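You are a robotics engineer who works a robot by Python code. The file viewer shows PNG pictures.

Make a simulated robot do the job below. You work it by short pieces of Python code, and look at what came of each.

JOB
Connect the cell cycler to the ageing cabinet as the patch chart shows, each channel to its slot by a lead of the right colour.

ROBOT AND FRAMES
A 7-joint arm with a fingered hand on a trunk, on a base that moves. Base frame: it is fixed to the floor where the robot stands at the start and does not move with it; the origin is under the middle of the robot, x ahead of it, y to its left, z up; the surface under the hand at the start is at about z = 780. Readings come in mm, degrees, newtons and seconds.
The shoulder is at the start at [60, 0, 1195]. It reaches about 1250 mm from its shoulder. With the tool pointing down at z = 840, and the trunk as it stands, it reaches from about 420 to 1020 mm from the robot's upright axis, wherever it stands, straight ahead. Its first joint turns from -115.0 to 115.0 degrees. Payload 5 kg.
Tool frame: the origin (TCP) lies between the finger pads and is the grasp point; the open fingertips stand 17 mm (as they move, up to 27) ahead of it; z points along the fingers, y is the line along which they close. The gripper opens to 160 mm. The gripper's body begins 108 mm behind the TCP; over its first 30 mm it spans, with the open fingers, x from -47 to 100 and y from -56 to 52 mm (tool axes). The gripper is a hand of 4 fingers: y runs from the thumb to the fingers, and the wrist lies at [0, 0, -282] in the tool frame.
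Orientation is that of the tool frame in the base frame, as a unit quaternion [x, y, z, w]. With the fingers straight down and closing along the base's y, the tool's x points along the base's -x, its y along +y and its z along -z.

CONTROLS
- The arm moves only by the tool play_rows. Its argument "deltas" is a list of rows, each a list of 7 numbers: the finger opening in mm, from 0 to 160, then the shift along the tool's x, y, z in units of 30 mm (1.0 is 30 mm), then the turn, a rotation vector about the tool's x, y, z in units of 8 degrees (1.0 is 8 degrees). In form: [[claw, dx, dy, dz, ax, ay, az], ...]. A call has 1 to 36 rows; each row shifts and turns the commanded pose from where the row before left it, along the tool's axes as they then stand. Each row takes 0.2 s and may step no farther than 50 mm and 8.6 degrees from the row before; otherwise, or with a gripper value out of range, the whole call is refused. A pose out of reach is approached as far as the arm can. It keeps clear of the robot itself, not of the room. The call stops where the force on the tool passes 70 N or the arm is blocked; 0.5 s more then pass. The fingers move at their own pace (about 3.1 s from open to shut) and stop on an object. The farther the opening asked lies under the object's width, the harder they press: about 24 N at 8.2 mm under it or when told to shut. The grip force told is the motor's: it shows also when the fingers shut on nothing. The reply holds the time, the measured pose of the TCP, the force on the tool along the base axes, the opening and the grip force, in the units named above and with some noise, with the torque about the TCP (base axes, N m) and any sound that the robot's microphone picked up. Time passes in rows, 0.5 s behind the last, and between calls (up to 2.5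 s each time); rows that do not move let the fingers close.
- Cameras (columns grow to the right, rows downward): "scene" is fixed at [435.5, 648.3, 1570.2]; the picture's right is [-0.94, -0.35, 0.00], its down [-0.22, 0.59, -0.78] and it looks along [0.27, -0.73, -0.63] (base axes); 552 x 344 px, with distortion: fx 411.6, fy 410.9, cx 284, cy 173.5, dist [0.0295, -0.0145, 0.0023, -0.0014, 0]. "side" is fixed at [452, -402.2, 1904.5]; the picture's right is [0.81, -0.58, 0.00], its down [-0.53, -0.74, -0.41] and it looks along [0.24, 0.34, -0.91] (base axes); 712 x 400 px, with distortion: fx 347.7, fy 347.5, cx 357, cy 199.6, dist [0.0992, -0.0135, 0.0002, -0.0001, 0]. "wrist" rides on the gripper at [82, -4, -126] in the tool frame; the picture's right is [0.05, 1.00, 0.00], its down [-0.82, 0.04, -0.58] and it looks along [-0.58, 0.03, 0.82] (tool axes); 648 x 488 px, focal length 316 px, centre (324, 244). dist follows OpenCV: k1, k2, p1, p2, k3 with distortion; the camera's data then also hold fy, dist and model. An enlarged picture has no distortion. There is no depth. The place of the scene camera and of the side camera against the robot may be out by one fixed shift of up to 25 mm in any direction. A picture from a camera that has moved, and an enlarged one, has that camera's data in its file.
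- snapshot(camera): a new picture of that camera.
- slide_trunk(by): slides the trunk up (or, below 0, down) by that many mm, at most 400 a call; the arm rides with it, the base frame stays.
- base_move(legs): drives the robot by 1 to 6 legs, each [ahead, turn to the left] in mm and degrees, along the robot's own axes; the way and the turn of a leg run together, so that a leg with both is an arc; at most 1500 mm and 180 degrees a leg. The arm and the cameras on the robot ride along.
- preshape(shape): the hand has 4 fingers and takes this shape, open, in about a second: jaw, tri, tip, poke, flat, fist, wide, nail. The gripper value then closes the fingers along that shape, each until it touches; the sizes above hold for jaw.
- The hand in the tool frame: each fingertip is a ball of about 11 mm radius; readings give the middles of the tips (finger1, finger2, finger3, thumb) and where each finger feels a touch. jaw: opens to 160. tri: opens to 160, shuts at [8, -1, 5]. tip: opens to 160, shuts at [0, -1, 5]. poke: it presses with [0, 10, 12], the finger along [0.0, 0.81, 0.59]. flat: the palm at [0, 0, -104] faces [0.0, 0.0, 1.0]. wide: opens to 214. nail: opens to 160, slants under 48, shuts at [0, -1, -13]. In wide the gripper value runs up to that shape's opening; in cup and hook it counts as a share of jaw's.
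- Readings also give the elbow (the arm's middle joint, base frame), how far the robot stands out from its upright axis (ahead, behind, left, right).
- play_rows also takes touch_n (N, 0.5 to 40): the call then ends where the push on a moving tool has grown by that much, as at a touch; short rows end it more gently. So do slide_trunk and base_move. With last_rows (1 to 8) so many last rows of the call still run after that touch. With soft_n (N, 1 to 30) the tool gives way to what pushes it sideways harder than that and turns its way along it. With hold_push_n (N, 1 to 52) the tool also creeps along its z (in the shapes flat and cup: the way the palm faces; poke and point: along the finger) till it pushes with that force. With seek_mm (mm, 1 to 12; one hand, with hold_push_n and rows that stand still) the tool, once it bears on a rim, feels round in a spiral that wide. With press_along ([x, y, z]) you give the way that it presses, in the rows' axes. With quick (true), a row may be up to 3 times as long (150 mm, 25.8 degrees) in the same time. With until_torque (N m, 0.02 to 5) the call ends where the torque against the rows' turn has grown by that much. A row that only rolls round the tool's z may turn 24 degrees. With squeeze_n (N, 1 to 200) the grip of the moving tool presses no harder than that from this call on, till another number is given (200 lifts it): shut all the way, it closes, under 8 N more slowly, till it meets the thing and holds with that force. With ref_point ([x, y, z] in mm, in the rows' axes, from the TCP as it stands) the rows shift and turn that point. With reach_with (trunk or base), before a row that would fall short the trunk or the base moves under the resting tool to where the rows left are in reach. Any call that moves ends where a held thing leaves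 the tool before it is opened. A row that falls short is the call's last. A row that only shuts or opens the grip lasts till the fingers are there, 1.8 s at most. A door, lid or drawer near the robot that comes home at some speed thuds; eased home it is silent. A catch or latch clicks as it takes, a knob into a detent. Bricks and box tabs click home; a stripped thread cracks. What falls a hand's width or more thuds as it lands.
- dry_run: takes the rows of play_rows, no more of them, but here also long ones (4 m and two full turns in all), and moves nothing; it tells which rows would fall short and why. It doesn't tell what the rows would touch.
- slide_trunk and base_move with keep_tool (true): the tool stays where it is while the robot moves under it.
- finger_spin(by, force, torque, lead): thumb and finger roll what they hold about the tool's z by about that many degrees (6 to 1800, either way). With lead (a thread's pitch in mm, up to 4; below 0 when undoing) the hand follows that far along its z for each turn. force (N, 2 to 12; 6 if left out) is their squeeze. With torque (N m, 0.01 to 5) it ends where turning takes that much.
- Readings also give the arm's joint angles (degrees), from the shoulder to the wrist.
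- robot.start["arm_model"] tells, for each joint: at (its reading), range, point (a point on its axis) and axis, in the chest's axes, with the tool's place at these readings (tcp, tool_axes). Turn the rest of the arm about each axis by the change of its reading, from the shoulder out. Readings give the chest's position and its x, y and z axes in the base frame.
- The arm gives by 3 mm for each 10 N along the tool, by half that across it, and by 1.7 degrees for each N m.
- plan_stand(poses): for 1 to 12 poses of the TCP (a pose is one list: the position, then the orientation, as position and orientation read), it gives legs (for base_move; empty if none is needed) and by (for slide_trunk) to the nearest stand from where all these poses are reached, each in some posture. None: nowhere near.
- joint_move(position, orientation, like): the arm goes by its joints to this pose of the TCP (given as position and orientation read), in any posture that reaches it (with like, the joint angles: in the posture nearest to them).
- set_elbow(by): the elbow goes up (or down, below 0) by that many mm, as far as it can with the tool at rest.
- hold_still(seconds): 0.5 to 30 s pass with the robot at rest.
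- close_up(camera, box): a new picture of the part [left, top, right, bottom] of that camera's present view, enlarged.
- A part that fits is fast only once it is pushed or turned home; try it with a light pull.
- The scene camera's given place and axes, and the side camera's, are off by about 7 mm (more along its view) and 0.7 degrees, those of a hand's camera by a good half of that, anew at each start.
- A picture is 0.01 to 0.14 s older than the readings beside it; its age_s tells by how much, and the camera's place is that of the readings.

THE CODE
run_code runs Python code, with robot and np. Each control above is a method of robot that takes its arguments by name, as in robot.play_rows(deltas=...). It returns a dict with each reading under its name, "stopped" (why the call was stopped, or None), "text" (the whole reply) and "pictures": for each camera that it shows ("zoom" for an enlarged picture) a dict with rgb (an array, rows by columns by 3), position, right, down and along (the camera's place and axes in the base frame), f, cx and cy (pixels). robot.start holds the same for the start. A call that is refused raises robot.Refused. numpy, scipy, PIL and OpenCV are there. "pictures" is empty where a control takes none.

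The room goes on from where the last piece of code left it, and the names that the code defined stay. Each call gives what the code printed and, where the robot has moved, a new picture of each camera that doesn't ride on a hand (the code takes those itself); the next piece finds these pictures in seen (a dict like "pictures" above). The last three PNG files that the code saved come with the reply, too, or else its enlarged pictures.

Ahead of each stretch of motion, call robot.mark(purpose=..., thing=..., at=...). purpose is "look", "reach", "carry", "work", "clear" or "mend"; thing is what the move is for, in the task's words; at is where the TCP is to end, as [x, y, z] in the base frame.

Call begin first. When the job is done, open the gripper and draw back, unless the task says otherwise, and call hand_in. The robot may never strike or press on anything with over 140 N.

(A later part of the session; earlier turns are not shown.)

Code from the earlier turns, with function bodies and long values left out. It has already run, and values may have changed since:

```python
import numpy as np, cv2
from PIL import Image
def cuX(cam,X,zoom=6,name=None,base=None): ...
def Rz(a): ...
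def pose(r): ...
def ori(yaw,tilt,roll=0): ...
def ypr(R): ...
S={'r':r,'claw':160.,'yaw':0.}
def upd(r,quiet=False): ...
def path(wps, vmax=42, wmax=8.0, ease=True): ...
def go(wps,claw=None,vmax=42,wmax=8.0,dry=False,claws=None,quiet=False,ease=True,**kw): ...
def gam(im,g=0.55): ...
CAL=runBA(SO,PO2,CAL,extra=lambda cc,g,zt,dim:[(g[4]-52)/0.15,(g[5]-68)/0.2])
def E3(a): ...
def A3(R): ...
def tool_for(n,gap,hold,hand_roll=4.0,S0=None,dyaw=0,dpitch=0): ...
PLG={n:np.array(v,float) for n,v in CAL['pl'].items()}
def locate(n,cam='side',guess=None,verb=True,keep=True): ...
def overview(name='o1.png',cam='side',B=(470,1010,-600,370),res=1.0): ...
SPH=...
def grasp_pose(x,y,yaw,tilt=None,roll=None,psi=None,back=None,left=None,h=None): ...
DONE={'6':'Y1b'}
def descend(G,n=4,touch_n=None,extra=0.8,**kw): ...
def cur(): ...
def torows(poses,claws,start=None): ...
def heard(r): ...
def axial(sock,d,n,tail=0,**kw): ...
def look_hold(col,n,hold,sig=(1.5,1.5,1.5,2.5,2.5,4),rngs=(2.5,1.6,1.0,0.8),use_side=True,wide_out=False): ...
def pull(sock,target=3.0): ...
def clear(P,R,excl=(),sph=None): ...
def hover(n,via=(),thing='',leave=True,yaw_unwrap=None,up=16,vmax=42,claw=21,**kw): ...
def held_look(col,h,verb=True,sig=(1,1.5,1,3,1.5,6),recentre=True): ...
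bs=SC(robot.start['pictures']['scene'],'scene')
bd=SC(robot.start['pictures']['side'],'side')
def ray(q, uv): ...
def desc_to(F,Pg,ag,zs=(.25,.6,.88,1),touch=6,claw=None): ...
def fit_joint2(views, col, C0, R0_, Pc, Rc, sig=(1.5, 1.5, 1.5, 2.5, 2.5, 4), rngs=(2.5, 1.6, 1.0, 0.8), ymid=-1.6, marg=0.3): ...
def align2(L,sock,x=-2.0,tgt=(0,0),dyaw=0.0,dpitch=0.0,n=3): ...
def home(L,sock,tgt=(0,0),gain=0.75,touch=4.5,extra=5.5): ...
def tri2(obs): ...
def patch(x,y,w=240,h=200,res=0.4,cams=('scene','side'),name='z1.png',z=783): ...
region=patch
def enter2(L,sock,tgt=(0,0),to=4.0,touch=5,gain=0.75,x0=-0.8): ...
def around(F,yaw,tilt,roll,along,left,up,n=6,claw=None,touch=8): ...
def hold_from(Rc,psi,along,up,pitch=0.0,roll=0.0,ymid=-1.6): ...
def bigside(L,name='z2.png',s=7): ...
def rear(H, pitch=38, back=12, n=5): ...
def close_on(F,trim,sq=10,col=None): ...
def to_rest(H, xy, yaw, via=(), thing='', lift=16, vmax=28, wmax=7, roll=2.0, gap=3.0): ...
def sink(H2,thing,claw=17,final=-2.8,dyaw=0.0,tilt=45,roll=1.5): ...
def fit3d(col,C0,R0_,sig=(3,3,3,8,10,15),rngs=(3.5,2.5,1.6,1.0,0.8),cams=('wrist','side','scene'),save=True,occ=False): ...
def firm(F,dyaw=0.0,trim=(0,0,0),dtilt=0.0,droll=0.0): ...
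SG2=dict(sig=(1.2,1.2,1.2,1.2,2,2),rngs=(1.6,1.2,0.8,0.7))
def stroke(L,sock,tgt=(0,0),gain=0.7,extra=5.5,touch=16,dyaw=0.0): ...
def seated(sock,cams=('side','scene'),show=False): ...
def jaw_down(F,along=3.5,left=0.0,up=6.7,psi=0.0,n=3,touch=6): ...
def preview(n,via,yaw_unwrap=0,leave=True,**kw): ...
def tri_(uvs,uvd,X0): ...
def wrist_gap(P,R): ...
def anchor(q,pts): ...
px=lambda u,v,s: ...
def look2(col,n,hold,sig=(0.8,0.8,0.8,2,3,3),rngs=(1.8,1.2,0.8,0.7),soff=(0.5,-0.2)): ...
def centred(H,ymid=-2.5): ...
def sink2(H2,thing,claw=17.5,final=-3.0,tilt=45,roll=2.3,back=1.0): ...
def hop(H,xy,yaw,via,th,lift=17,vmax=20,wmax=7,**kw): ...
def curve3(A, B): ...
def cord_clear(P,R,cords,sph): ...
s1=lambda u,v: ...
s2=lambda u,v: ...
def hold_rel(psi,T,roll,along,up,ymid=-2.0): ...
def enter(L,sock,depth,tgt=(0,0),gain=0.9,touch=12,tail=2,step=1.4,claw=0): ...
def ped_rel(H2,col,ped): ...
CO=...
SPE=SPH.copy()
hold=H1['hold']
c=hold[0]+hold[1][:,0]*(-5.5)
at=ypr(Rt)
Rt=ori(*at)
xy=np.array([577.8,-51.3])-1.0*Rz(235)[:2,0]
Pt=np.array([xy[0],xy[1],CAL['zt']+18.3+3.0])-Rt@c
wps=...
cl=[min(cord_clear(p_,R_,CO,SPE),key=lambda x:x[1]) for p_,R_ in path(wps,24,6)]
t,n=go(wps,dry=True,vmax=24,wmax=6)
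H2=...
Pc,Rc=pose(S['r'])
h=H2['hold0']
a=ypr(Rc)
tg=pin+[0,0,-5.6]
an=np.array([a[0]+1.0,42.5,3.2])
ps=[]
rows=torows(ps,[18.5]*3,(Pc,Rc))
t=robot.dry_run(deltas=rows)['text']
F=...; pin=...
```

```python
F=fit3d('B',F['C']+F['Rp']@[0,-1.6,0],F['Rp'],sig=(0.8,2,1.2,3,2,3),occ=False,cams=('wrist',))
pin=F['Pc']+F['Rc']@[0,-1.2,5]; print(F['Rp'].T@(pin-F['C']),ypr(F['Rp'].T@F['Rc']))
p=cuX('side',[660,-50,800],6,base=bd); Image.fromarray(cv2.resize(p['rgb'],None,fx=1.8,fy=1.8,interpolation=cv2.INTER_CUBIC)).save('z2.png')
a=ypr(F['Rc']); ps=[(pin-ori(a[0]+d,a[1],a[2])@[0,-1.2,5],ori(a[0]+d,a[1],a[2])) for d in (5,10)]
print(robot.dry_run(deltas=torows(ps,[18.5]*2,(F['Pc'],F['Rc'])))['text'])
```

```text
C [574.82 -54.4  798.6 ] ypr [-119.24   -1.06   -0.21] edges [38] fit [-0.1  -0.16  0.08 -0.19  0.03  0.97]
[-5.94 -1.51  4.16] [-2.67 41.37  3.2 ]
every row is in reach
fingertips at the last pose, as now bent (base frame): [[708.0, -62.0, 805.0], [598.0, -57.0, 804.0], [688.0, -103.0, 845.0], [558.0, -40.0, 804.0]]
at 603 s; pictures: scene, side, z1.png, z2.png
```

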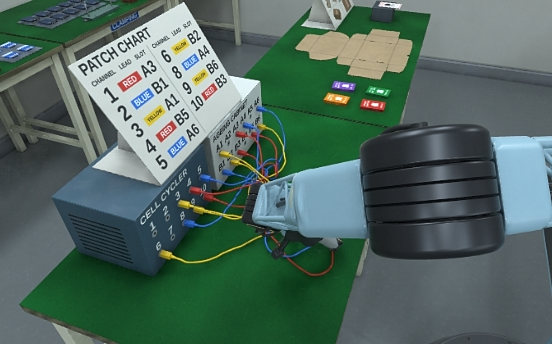

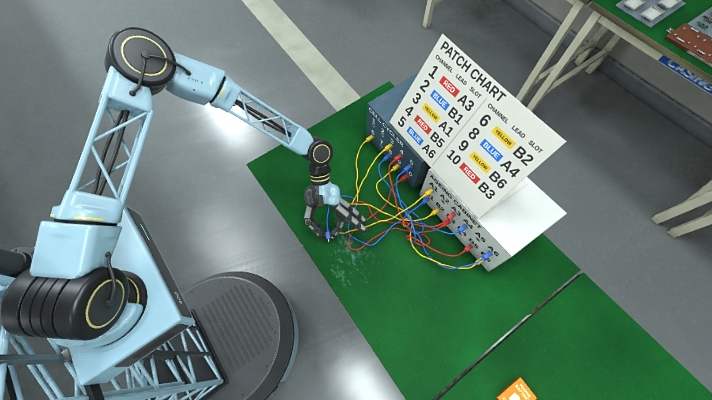

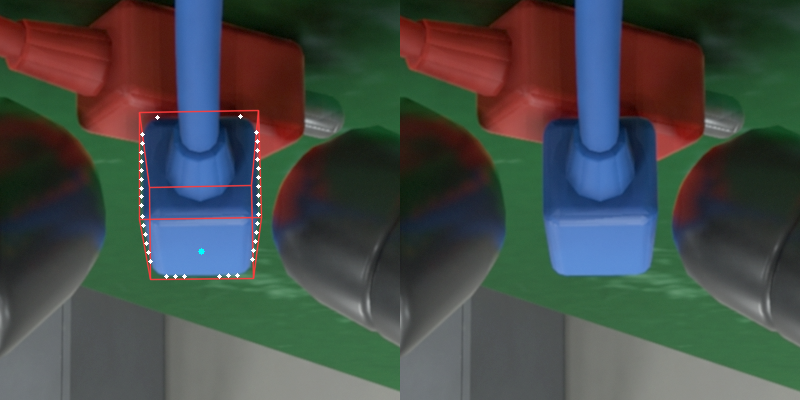

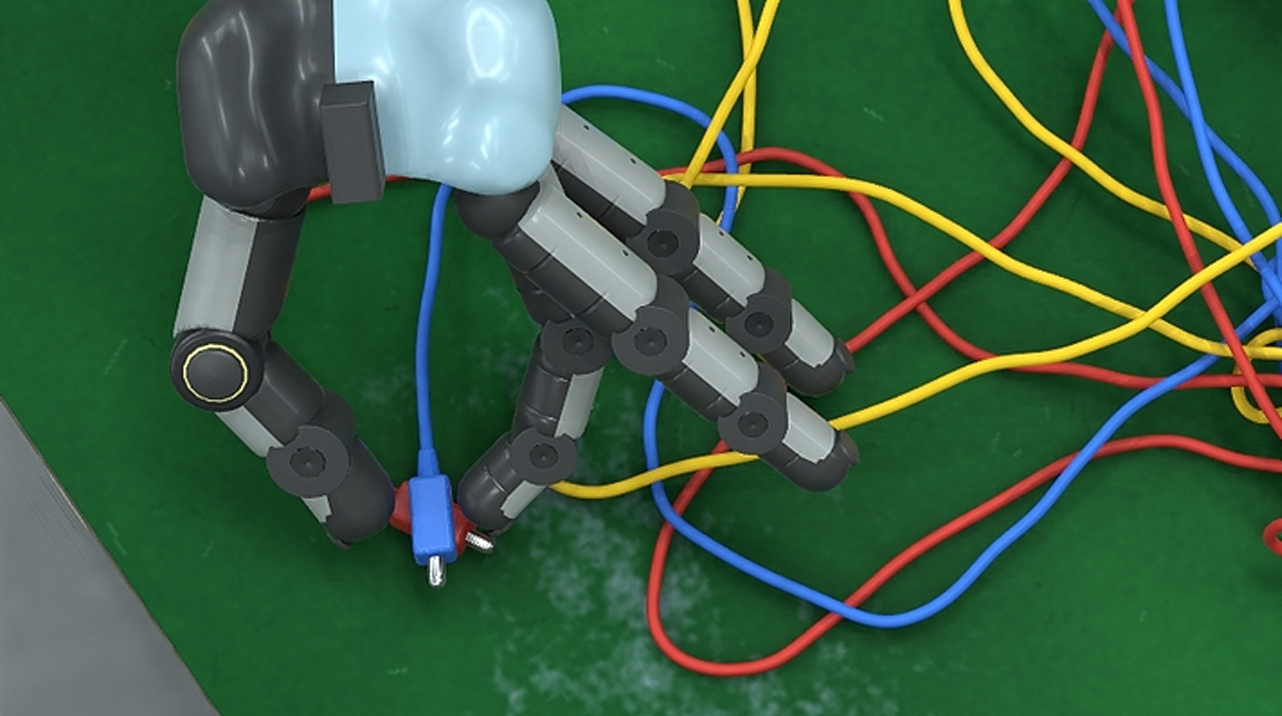

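```python
hold=firm(F,9.3,(-1.0,1.8,-0.2))
ft=np.array(S['r']['fingertips'])
Hh=held_look('B',hold_rel(5.5,41.5,2,-5.3,2.8,ymid=-1.8),recentre=False,sig=(1.0,0.6,1.2,2,2,3))
print(ypr(Hh['hold'][1].T)); Image.fromarray(np.hstack([Hh['im'],Hh['raw']])).save('z2.png')
p=cuX('side',[660,-40,800],6,base=bd); Image.fromarray(cv2.resize(p['rgb'],None,fx=1.8,fy=1.8,interpolation=cv2.INTER_CUBIC)).save('z1.png')
```

```text
t 605.6 P [583.3 -45.  809. ] ypr [-112.78   42.43    2.93] F [-0.3, -0.3, 0.3] M [-0.01, -0.03, -0.01] w 8.5 g 10.9 stop None
[[29.9, 109.2, -3.5], [0.0, 13.9, 5.4], [-30.2, 109.5, -2.3], [0.1, -16.9, 4.0]] [None, [0.1, 6.3, 5.3], None, [0.6, -7.2, 5.0]]
held: pinch vs plug [-5.25  0.4   3.63] plug ypr [-117.57   -0.72    0.09] psi 4.9 edge offsets thumb/finger -3.06 -2.40 n 12
[ 4.84 41.7   2.88]
at 606 s; pictures: scene, side, z2.png, z1.png
```

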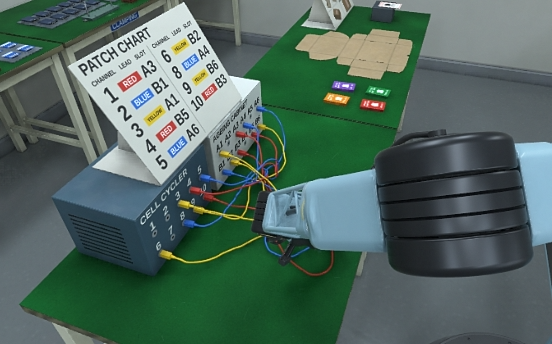

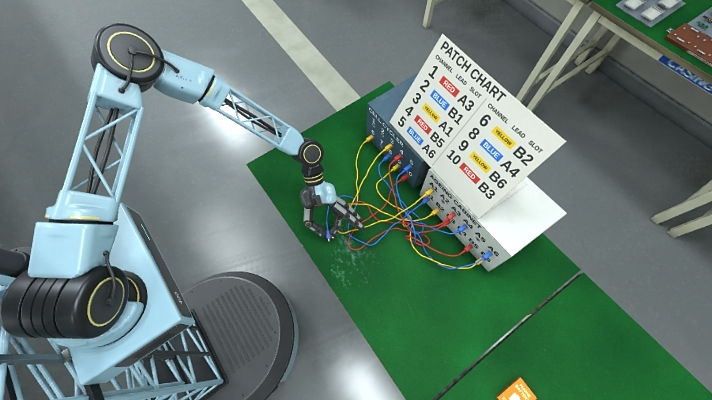

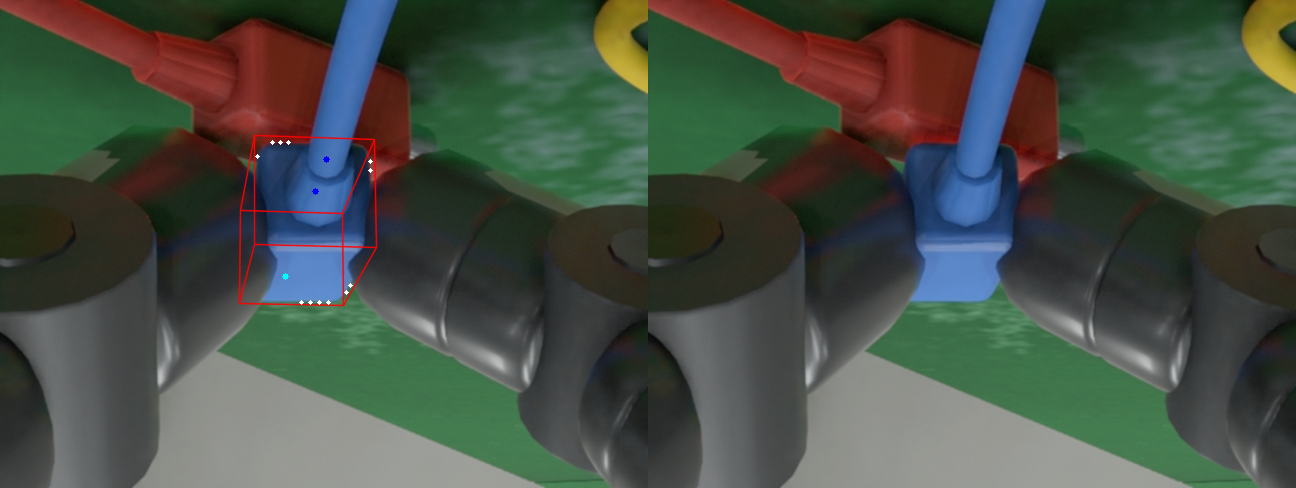

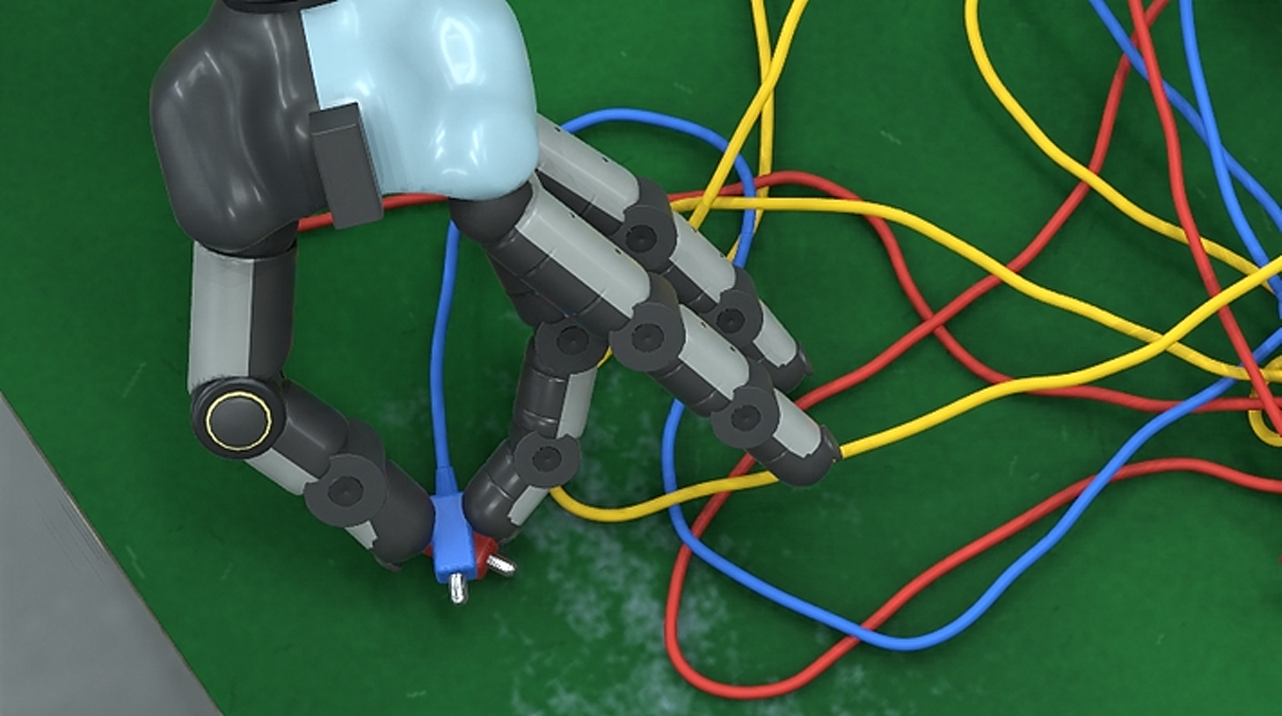

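```python
hold1=Hh['hold']
Pt,Rt=tool_for('2',7.5,hold1,hand_roll=0.8); at=ypr(Rt); print(Pt,at)
P,R,a=cur(); print(a)
wps=[[*(P+[0,1,50]),*a],[596,35,890,208,41,2],[672,128,908,138,41,1.5],[780,138,922,62,41,1],[845,118,912,14,at[1],0.8],[*(Pt+[-18,0,3]),*at]]
t,n=go(wps,dry=True,vmax=36,wmax=7.5); print(t[:200],n)
cl=[min(cord_clear(p_,R_,CO,SPE),key=lambda x:x[1]) for p_,R_ in path(wps,36,7.5)]; print(cl[::2]); print(min(clear(p_,R_,['Bl1a','R1b'],SPE)[0] for p_,R_ in path(wps,36,7.5)))
```

```text
[888.65 114.28 898.11] [ 5.23 41.52  0.8 ]
[247.22  42.43   2.93]
every row is in reach
fingertips at the last pose, as now bent (base frame): [[834.0, 221.0, 885.0], [872.0, 129.0, 896.0], [880.0, 226.0, 924.0], [874.0, 98.0, 897.0]] 36
[('Y3l', 9.6, 12), ('Y1arch', 39.2, 6), ('Y3l', 41.7, 6), ('Y3l', 44.5, 6), ('Y3l', 49.9, 6), ('Y3l', 56.0, 6), ('Y3l', 63.5, 14), ('Y3l', 56.5, 14), ('Y3l', 56.7, 14), ('Y3l', 64.0, 14), ('Y3l', 73.1, 14), ('Y3l', 80.9, 14), ('Y3l', 73.4, 2), ('Y3l', 68.4, 2), ('Y3l', 60.4, 1), ('Y3l', 50.0, 1), ('Y3l', 38.7, 1), ('Y3l', 22.9, 1)]
(18.7, '3', 0)
at 606 s; pictures: scene, side
```

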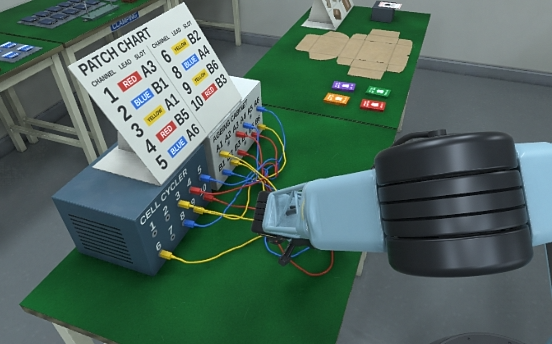

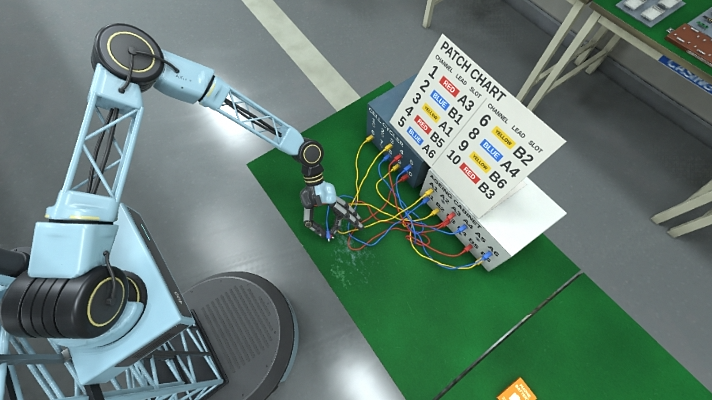

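```python
robot.mark(purpose='carry',thing='blue lead plug to channel 2',at=[float(x) for x in Pt])
wps2=wps+[[*(Pt+[-2,0,0.3]),*at]]
r=go(wps2,vmax=36,wmax=7.8,squeeze_n=200); print(r['fingertips'],r.get('touch'),r['joint angles'])
L=look_hold('B','2',hold1,sig=(2,2,2,3,4,4)); bigside(L); overview('z3.png',cam='scene');
```

```text
t 613.1 P [883.8 114.9 897.5] ypr [ 5.67 41.57  1.04] F [-0.2, 0.8, 0.0] M [-0.02, -0.01, -0.01] w 8.6 g 10.0 stop None
[[29.6, 92.6, 4.7], [0.3, 13.7, 6.7], [-29.9, 93.2, 5.0], [0.1, -16.9, 4.0]] [None, [-0.4, 6.3, 4.8], None, [-0.2, -5.8, 4.4]] [-44.1, 61.3, -49.2, 105.7, -51.1, -33.2, -7.3]
sockets [] ['1', '2', '7'] edges [5, 19] fit [ 0.91  0.41 -0.19  2.11 -0.5   0.26]
plug ypr [ 3.02 -0.64 -1.63] hand [ 5.73 41.75  0.99] pinch vs plug [-6.09 -0.57  3.83] TIP-SOCKET [-12.57   1.57   0.03] sd 0.56 0.41
at 613 s; pictures: scene, side, z1.png, z2.png, z3.png
```

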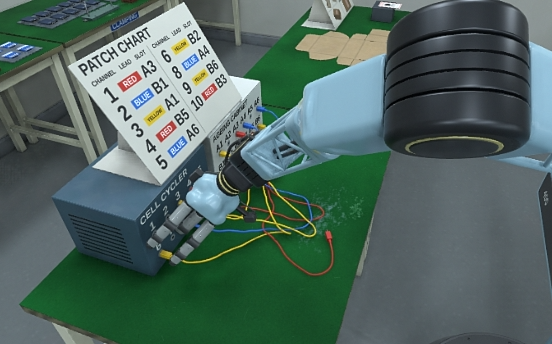

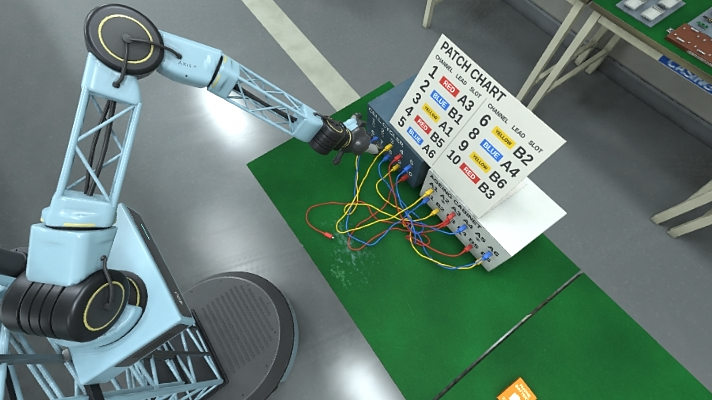

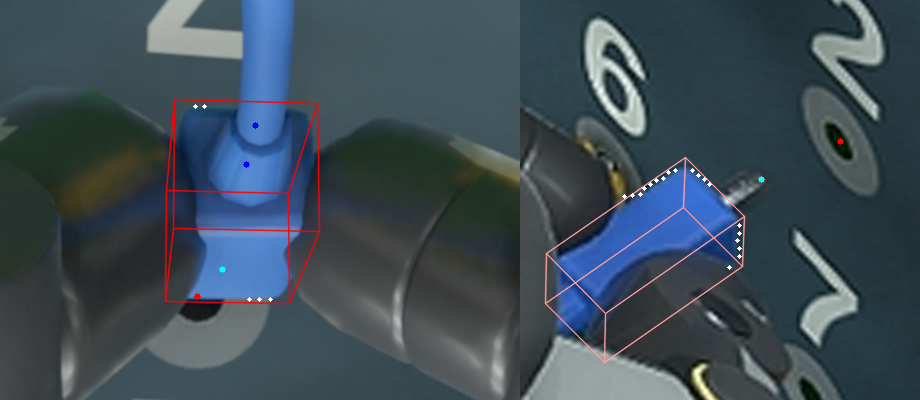

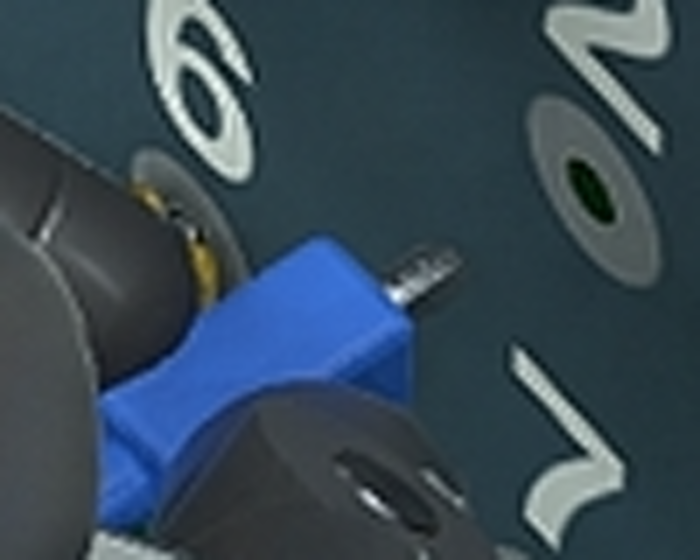

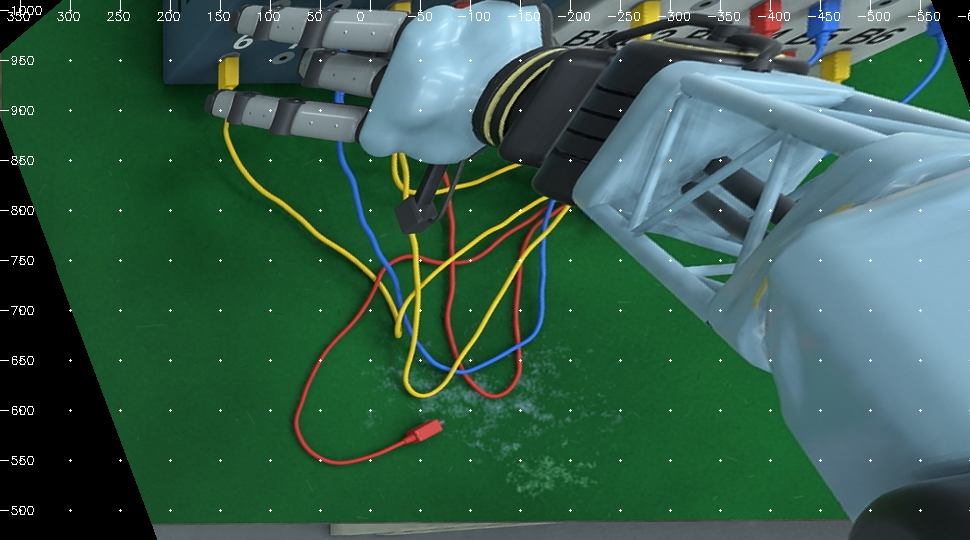

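```python
P,R,a=cur()
robot.mark(purpose='work',thing='blue lead plug into channel 2',at=[float(P[0]+22.4),float(P[1]-1.6),float(P[2]+0.3)])
r=align2(L,'2',x=-3.5,tgt=(0.0,0.3),dyaw=1.2,n=3)
L=look_hold('B','2',L['hold'],wide_out=True,**SG2); bigside(L,'z3.png')
```

```text
t 614.2 P [892.9 112.5 896.7] ypr [ 6.5  41.61  0.97] F [0.2, 1.0, 0.0] M [-0.01, -0.02, 0.02] w 7.7 g 10.9 stop None
sockets [] ['1', '2'] edges [7, 19] fit [-0.33 -0.6  -0.18 -1.47  0.14  0.14]
plug ypr [ 2.44 -0.33 -1.49] hand [ 6.63 41.54  0.99] pinch vs plug [-5.76 -0.1   4.  ] TIP-SOCKET [-1.64 -0.09 -1.33] sd 0.40 0.29
at 614 s; pictures: scene, side, z1.png, z2.png, z3.png
```

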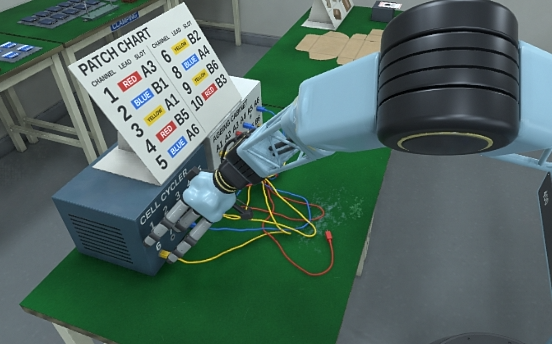

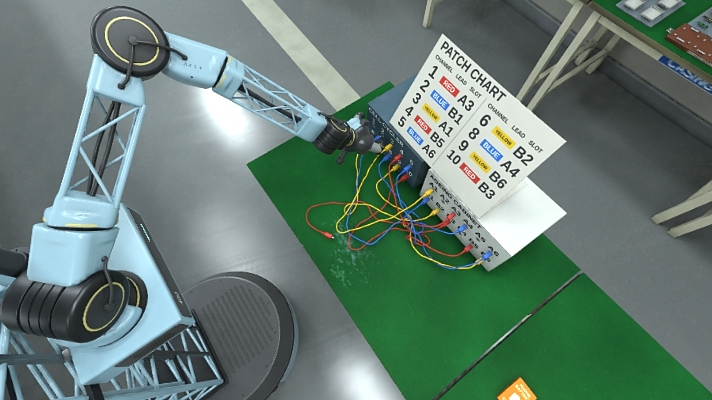

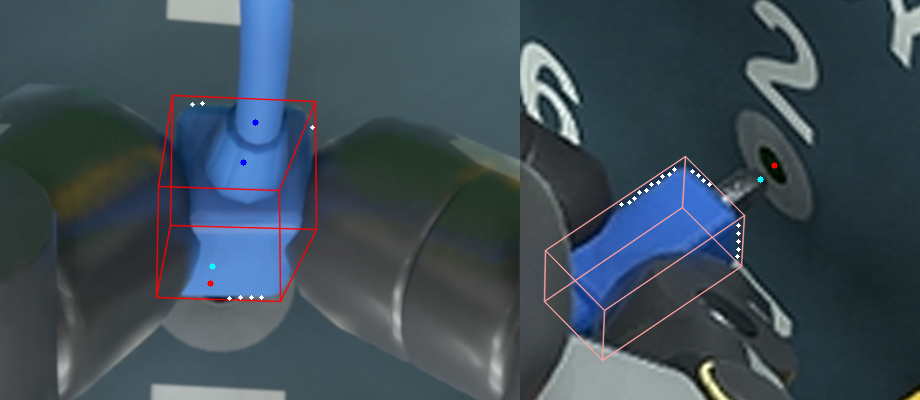

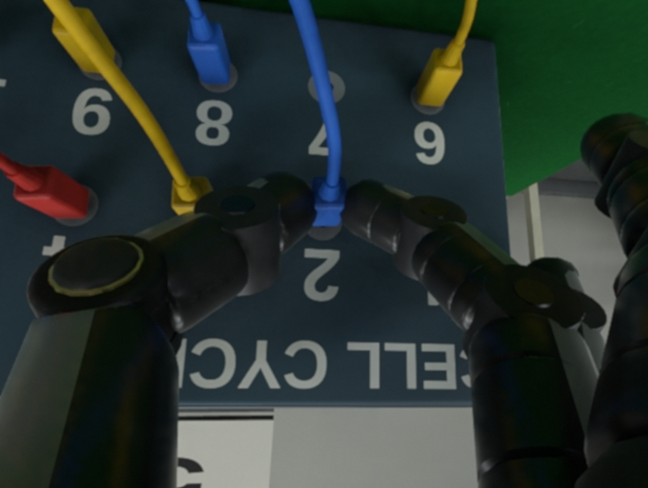

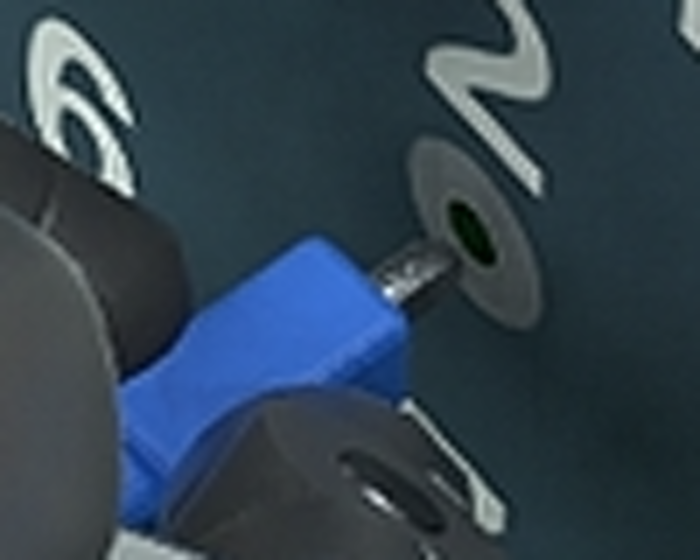

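```python
L['tip']=L['tip']+np.array([-0.4,-0.3,1.0])
r=stroke(L,'2',tgt=(0.2,0.3),gain=0.8)
if heard(r):
    f=pull('2',4.0); print('pull',f)
L=look_hold('B','2',L['hold'],**SG2); bigside(L)
```

```text
t 616.5 P [906.6 114.7 900.3] ypr [ 6.82 41.46  0.85] F [-11.9, -1.8, 0.3] M [-0.02, 0.04, 0.14] w 9.3 g 23.7 stop None
['heard: snap'] [None, [0.2, 6.2, 5.0], [-35.8, 90.1, 9.3], [-0.7, -6.8, 3.8]]
t 618.1 P [903.6 113.4 899. ] ypr [ 6.65 41.72  1.03] F [1.1, -0.4, -0.3] M [0.01, -0.02, 0.05] w 8.2 g 14.5 stop None
[] [1.06, -0.3, 0.42] [None, [0.4, 6.0, 5.1], [-37.2, 89.9, 10.8], [0.4, -6.8, 4.2]]
pull 1.06
sockets [] ['1'] edges [7, 19] fit [ 0.51  0.33 -0.27  0.58  0.2  -0.81]
plug ypr [ 3.09 -0.32 -2.25] hand [ 6.7  41.74  1.03] pinch vs plug [-6.29 -0.43  4.24] TIP-SOCKET [ 9.59  1.06 -0.86] sd 0.38 0.28
at 618 s; pictures: scene, side, z1.png, z2.png
```

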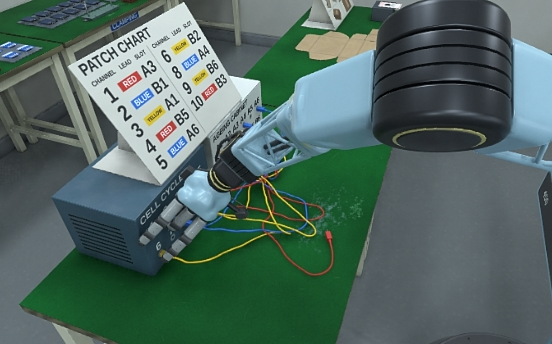

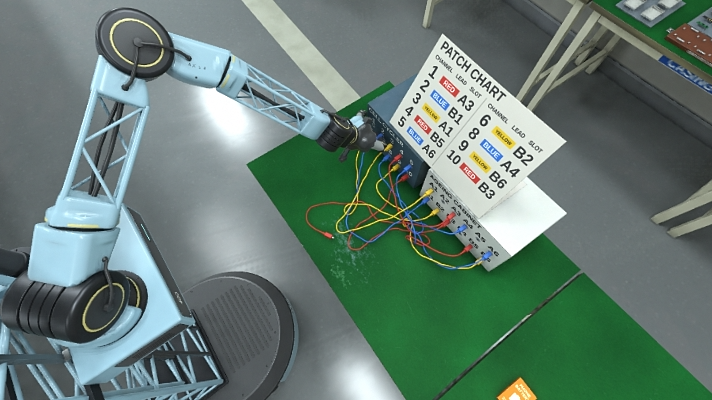

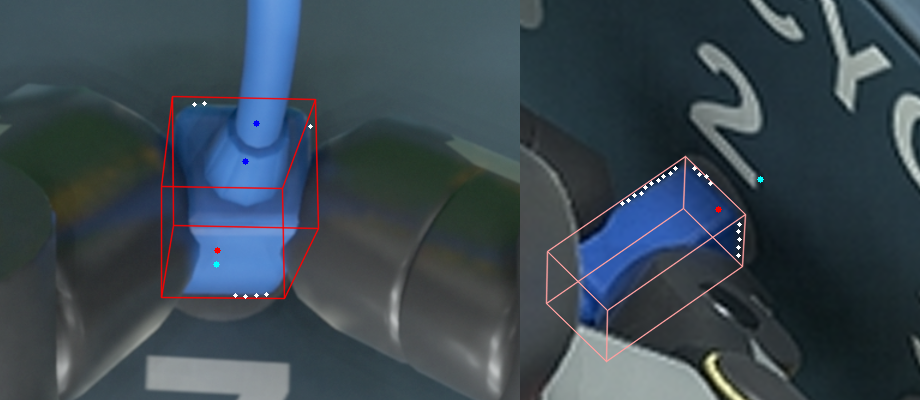

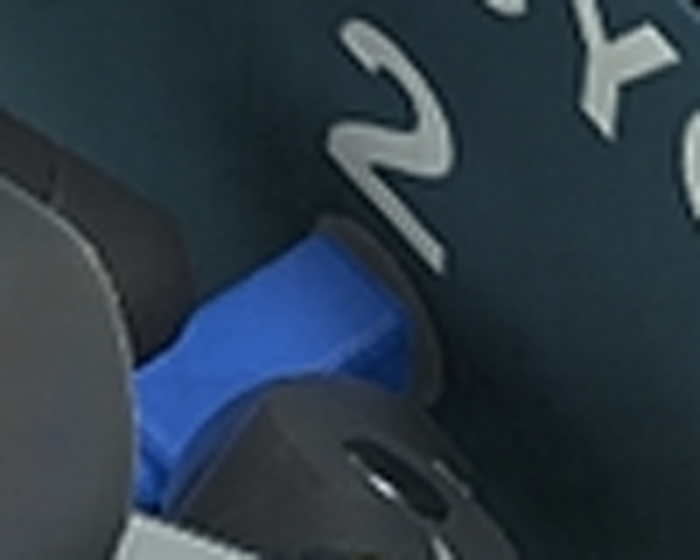

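```python
r=axial('2',-1.2,1,tail=2)
L=look_hold('B','2',L['hold'],**SG2)
```

```text
t 618.8 P [903.5 113.1 898.9] ypr [ 6.65 41.72  1.03] F [6.3, -0.3, -1.6] M [0.0, 0.0, 0.0] w 7.9 g 23.6 stop None
[] [4.81, 0.12, -1.08] [None, [0.5, 5.7, 5.7], None, [-0.4, -6.8, 5.0]]
sockets [] ['1'] edges [6, 17] fit [0.15 0.35 0.06 0.48 0.15 0.53]
plug ypr [ 3.52 -0.14 -1.72] hand [ 6.66 41.73  1.03] pinch vs plug [-6.46 -0.69  4.17] TIP-SOCKET [ 9.61  1.18 -0.92] sd 0.38 0.29
at 619 s; pictures: scene, side, z1.png
```

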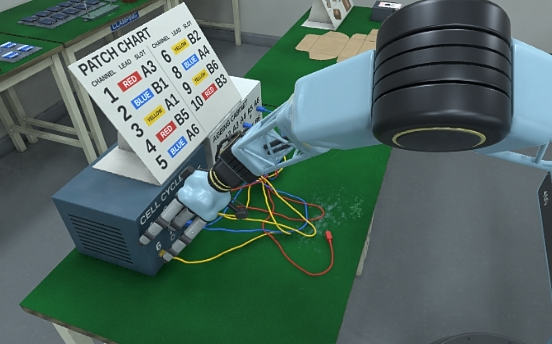

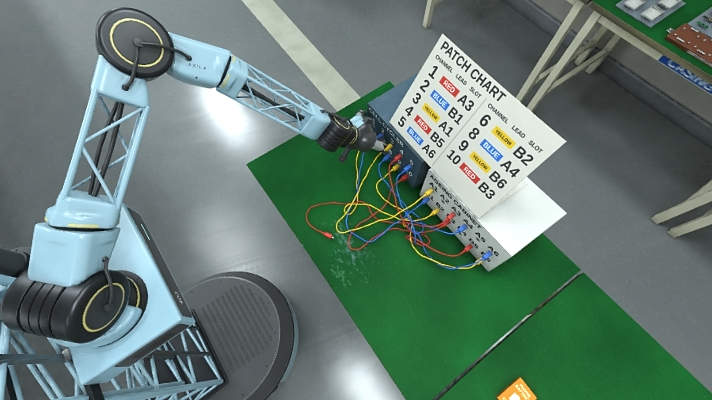

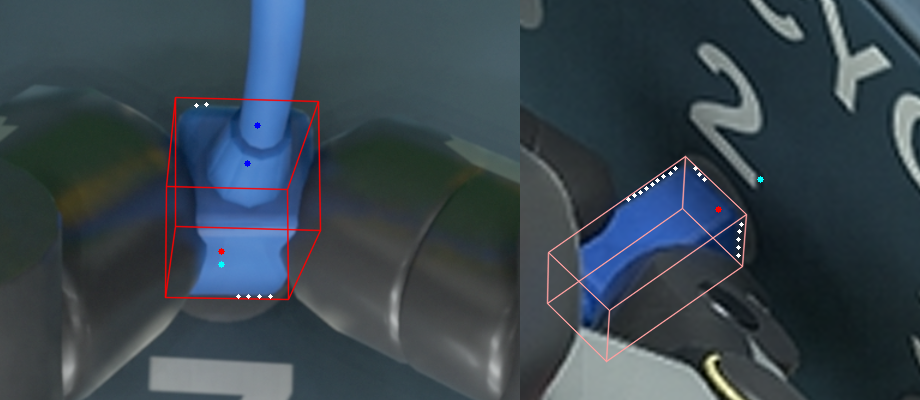

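```python
P,R,a=cur(); robot.mark(purpose='clear',thing='blue plug in channel 2',at=[float(x) for x in P+[-30,0,28]])
r=upd(robot.play_rows(deltas=[[19,0,0,0,0,0,0]])); S['claw']=19; print(r['fingertips'],r.get('touch'))
DONE['2']='Bl1a'; PLG.pop('Bl1a')
g,im=locate('R1b')
region(640,-30,w=260,h=220,res=0.33)
p=cuX('scene',[640,-50,790],6,base=bs); Image.fromarray(cv2.resize(gam(p['rgb'],.8),None,fx=2.2,fy=2.2,interpolation=cv2.INTER_CUBIC)).save('z2.png')
```

```text
t 620.6 P [903.7 112.8 898.7] ypr [ 6.5  41.61  0.97] F [0.3, -0.2, -0.3] M [0.0, 0.0, 0.02] w 19.0 g 0.1 stop None
[[29.9, 94.6, 5.3], [0.2, 18.5, 5.8], [-30.5, 95.1, 5.3], [0.1, -20.8, 2.7]] None
R1b side [578.73 -52.19 -62.51] moved [ 0.89 -0.93 -0.  ] n 55 res 0.12
at 621 s; pictures: scene, side, z1.png, z2.png
```

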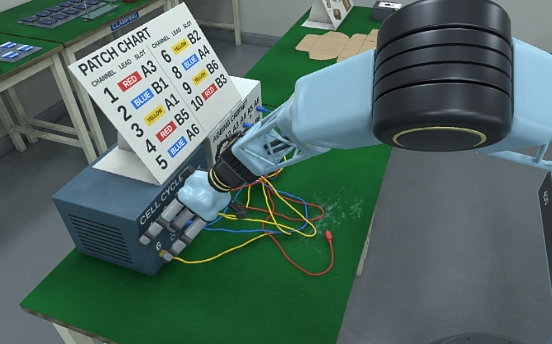

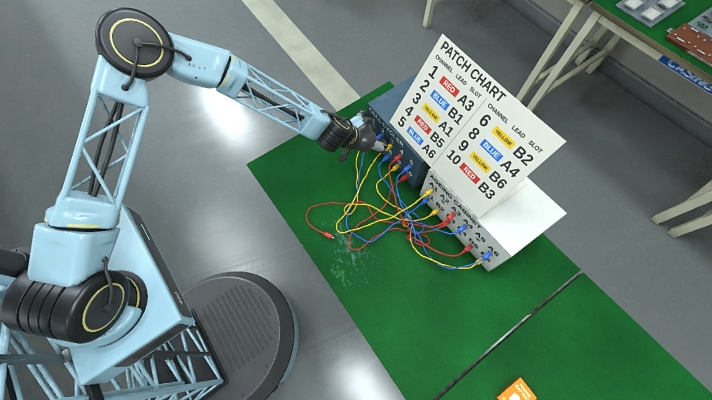

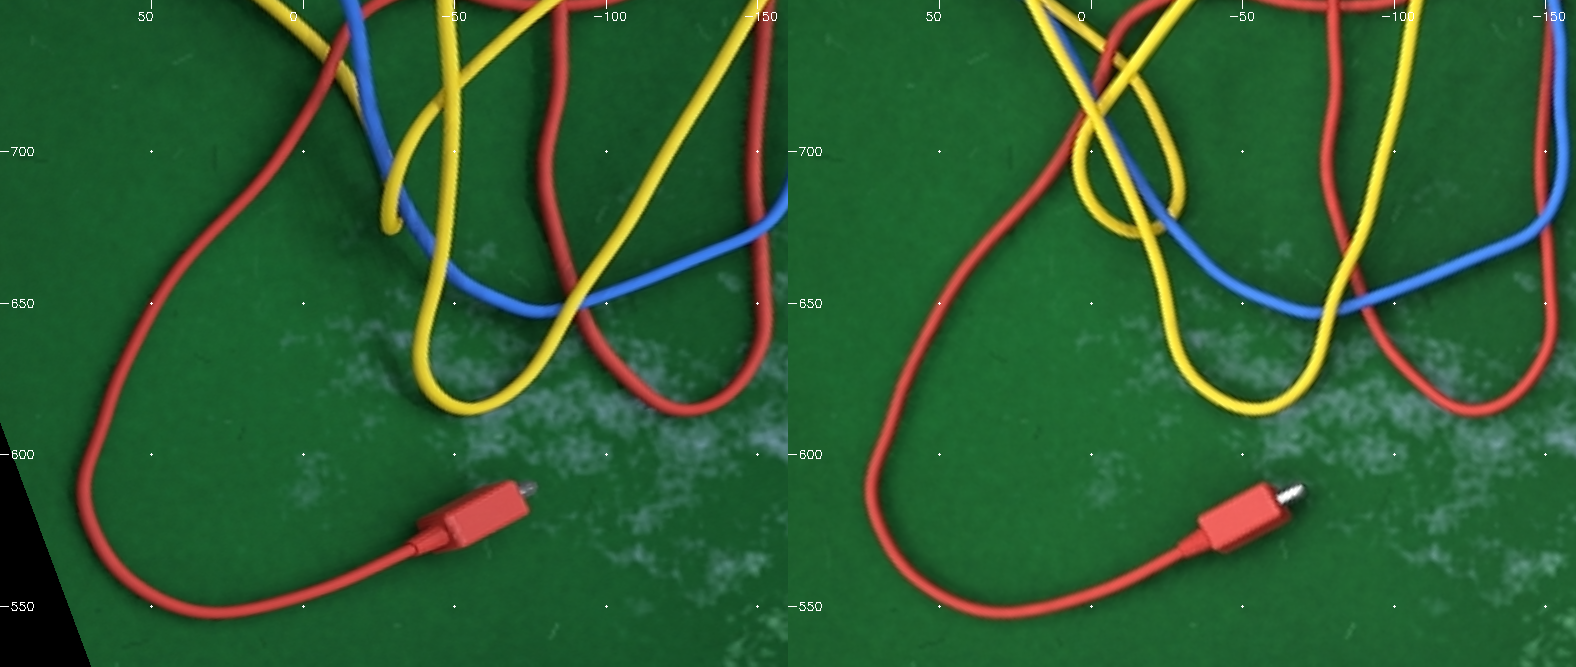

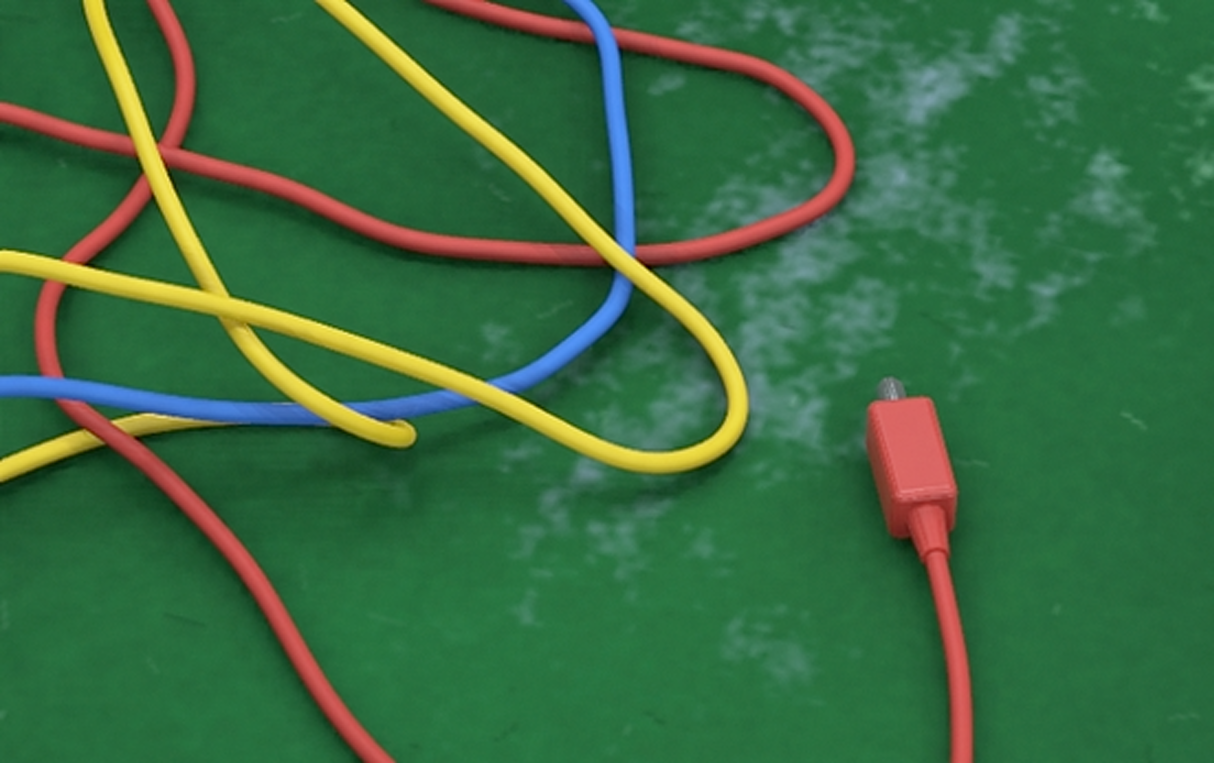

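```python
CO['Y3l']=np.array([(615,-55,783.5),(620,-40,786),(633,-30,792),(656,-28,802),(692,-18,818),(735,-1,838),(778,22,858),(835,47,878),(891,61,891)],float)
CO['Y3r']=np.array([(615,-55,783.5),(621,-70,784),(648,-84,791),(695,-102,803),(738,-122,820),(780,-148,840)],float)
CO['Y1arch']=np.array([(700,-28,784),(675,-25,787),(672,-15,798),(693,-7,813),(738,-45,826),(770,-100,820),(800,-150,825)],float)
CO['Bl1']=np.array([(648,-80,787),(658,-40,791),(697,-14,797),(742,9,812),(800,55,845),(850,95,878),(891,113,891)],float)
CO['R1']=np.array([(730,-8,788),(700,6,784),(650,49,783),(610,67,783),(585,72,783),(558,58,783),(548,28,783),(555,-5,784)],float)
for psi,T in ((4,39),(7,35),(7,32)):
    kw=dict(psi=psi,tilt=T,left=1.9,back=7.2); Pg,ag=grasp_pose(*PLG['R1b'],**kw); print(psi,T,Pg,ag,cord_clear(Pg,ori(*ag),CO,SPH),cord_clear(Pg,ori(*ag),CO,SPE))
```

```text
4 39 [576.52 -41.59 799.71] [-58.51  39.    -0.7 ] [('Y3l', 12.8, 3), ('Y3r', 17.2, 3), ('Y1arch', 11.1, 7), ('Y1', 57.3, 7), ('Bl1', 24.7, 7), ('R1', 0.5, 6)] [('Y3l', -0.3, 7), ('Y3r', 17.2, 3), ('Y1arch', -1.4, 7), ('Y1', 63.1, 7), ('Bl1', 12.4, 7), ('R1', -0.6, 6)]
7 35 [576.5  -41.85 799.92] [-55.51  35.    -0.7 ] [('Y3l', 13.6, 3), ('Y3r', 18.3, 3), ('Y1arch', 13.8, 7), ('Y1', 58.2, 9), ('Bl1', 27.1, 7), ('R1', 1.9, 6)] [('Y3l', 3.3, 7), ('Y3r', 18.3, 3), ('Y1arch', -0.6, 7), ('Y1', 63.0, 7), ('Bl1', 13.8, 7), ('R1', -1.7, 6)]
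7 32 [576.63 -42.03 800.06] [-55.51  32.    -0.7 ] [('Y3l', 13.6, 3), ('Y3r', 18.3, 3), ('Y1arch', 12.1, 7), ('Y1', 56.5, 9), ('Bl1', 25.4, 7), ('R1', 3.2, 6)] [('Y3l', 2.2, 7), ('Y3r', 18.3, 3), ('Y1arch', -2.1, 7), ('Y1', 62.1, 7), ('Bl1', 12.2, 7), ('R1', -2.0, 6)]
at 621 s; pictures: none, as the robot has not moved
```

```python
kw=dict(psi=6,tilt=37.5,left=1.9,back=7.2)
via=[[800,95,952,2,41,0],[645,15,920,-32,38,0],[575,-30,872,-54,37.5,-0.5]]
Pg,ag=grasp_pose(*PLG['R1b'],**kw); P,R,a=cur(); f=Rz(ag[0])[:,0]; Ph=Pg+[0,0,16]-2*f
wps=[[*(P+[-30,0,28]),*a]]+via+[[*(Ph+[0,0,22]-10*f),*ag],[*Ph,*ag]]
cl=[min(cord_clear(p_,R_,CO,SPH),key=lambda x:x[1]) for p_,R_ in path(wps)]; print(cl)
if min(x[1] for x in cl[2:])>8:
    G=hover('R1b',via,'red lead, free plug (other end in A3)',claw=20.5,**kw)
    print(S['r']['joint angles'],S['r']['fingertips'])
    Image.fromarray(np.hstack([seated('2'),seated('3'),seated('6'),seated('8')])).save('z2.png')
```

```text
[('Bl1', 13.6, 3), ('Bl1', 28.6, 0), ('Bl1', 52.7, 0), ('Y3l', 68.4, 0), ('Y3l', 77.7, 0), ('Y3l', 84.9, 0), ('Y3l', 92.3, 0), ('Y3l', 97.2, 0), ('Y3l', 96.4, 3), ('Y3l', 91.9, 3), ('Y3l', 82.9, 3), ('R1', 51.1, 6), ('R1', 24.9, 6), ('R1', 13.7, 6)]
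rows 14 least clearance (62.9, '3', 0) at grasp [(187.1, '9', 9), (191.6, '8', 9), (195.0, '10', 9)]
t 623.9 P [573.6 -39.8 815.1] ypr [-56.46  37.78  -0.54] F [0.2, 0.2, 0.4] M [0.03, 0.0, 0.02] w 21.4 g 0.1 stop None
pinch vs plug centre (along, left, up) [-8.48 -0.01 23.68] ball height 30.0 psi 5.8 tilt, roll [37.9  -0.57] n 43 C [577.43 -50.58 785.29]
[-56.7, 63.6, -46.0, 133.3, -15.7, -8.5, 13.9] [[31.0, 124.3, -14.8], [0.4, 22.0, 5.6], [-29.3, 124.4, -14.2], [-0.5, -22.5, 4.1]]
2 face-socket [-0.73 -0.02  0.13] ypr [ 2.38 -0.12  2.76] edges [56, 57]
3 face-socket [-0.4  -0.07 -0.11] ypr [ 2.63 -1.12  1.94] edges [55, 56]
6 face-socket [-1.38 -0.   -0.56] ypr [ 2.43 -3.33  5.85] edges [56, 57]
8 face-socket [-1.23 -0.41  0.09] ypr [ 4.48 -0.22  0.08] edges [56, 56]
at 624 s; pictures: scene, side, z1.png, z2.png
```

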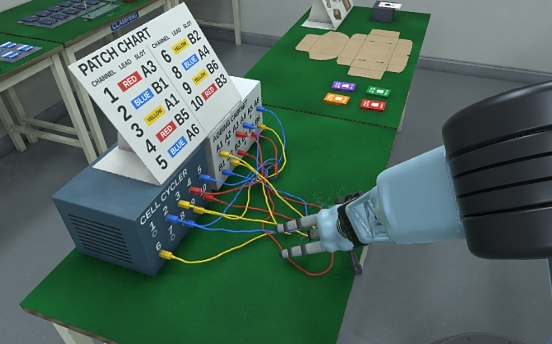

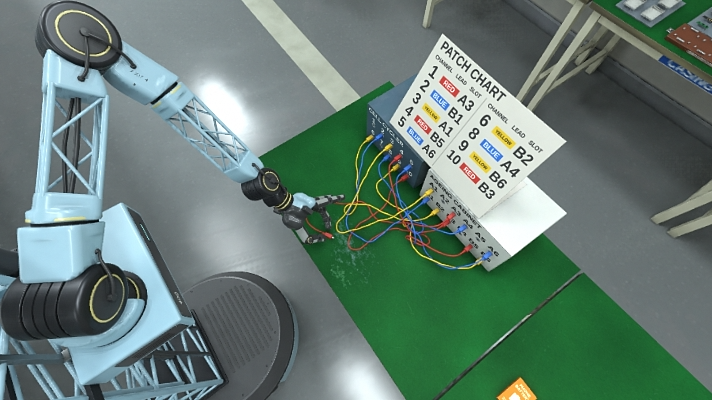

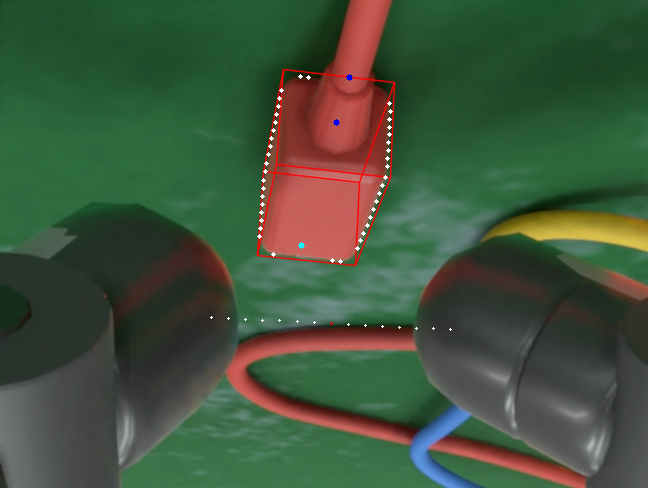

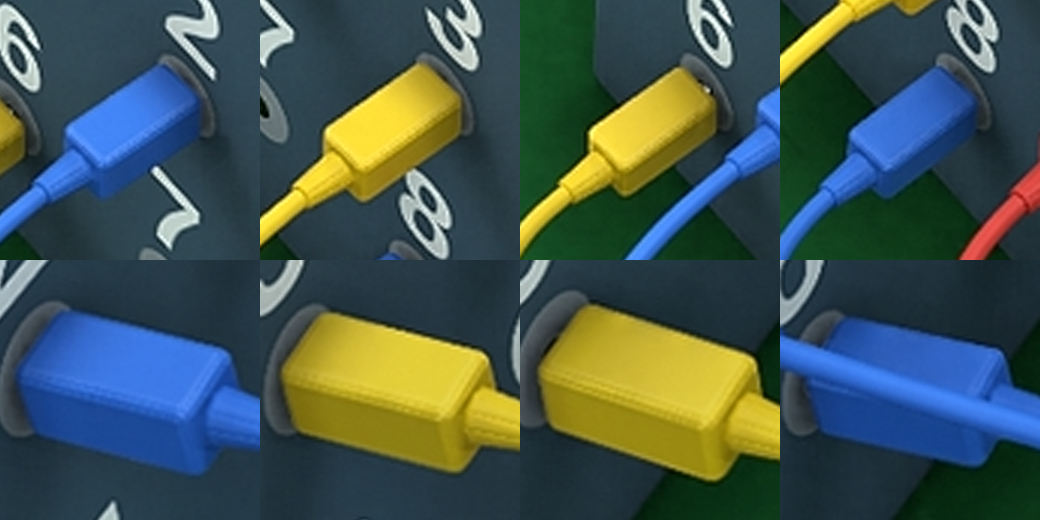

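```python
G=descend(G,n=4,extra=1.3,left=1.7,back=7.0); print(S['r']['fingertips'],S['r']['joint angles'])
```

```text
t 625.0 P [577.2 -42.7 799. ] ypr [-56.51  37.34  -1.02] F [0.5, 0.3, 2.2] M [0.0, 0.0, 0.0] w 21.6 g 0.0 stop None
shift [  2.27  -0.61 -16.57] touch [None, None, None, [8.4, -24.5, 17.8]]
pinch vs plug centre (along, left, up) [-5.47  1.66  7.65] ball height 14.0 psi 5.4 tilt, roll [37.28 -0.96] n 40 C [578.54 -50.95 785.92]
[[31.0, 124.3, -14.8], [0.4, 22.0, 5.6], [-29.3, 124.4, -14.2], [-0.3, -22.2, 4.0]] [-55.3, 64.9, -44.8, 132.0, -15.6, -8.8, 14.0]
at 625 s; pictures: scene, side, z1.png
```

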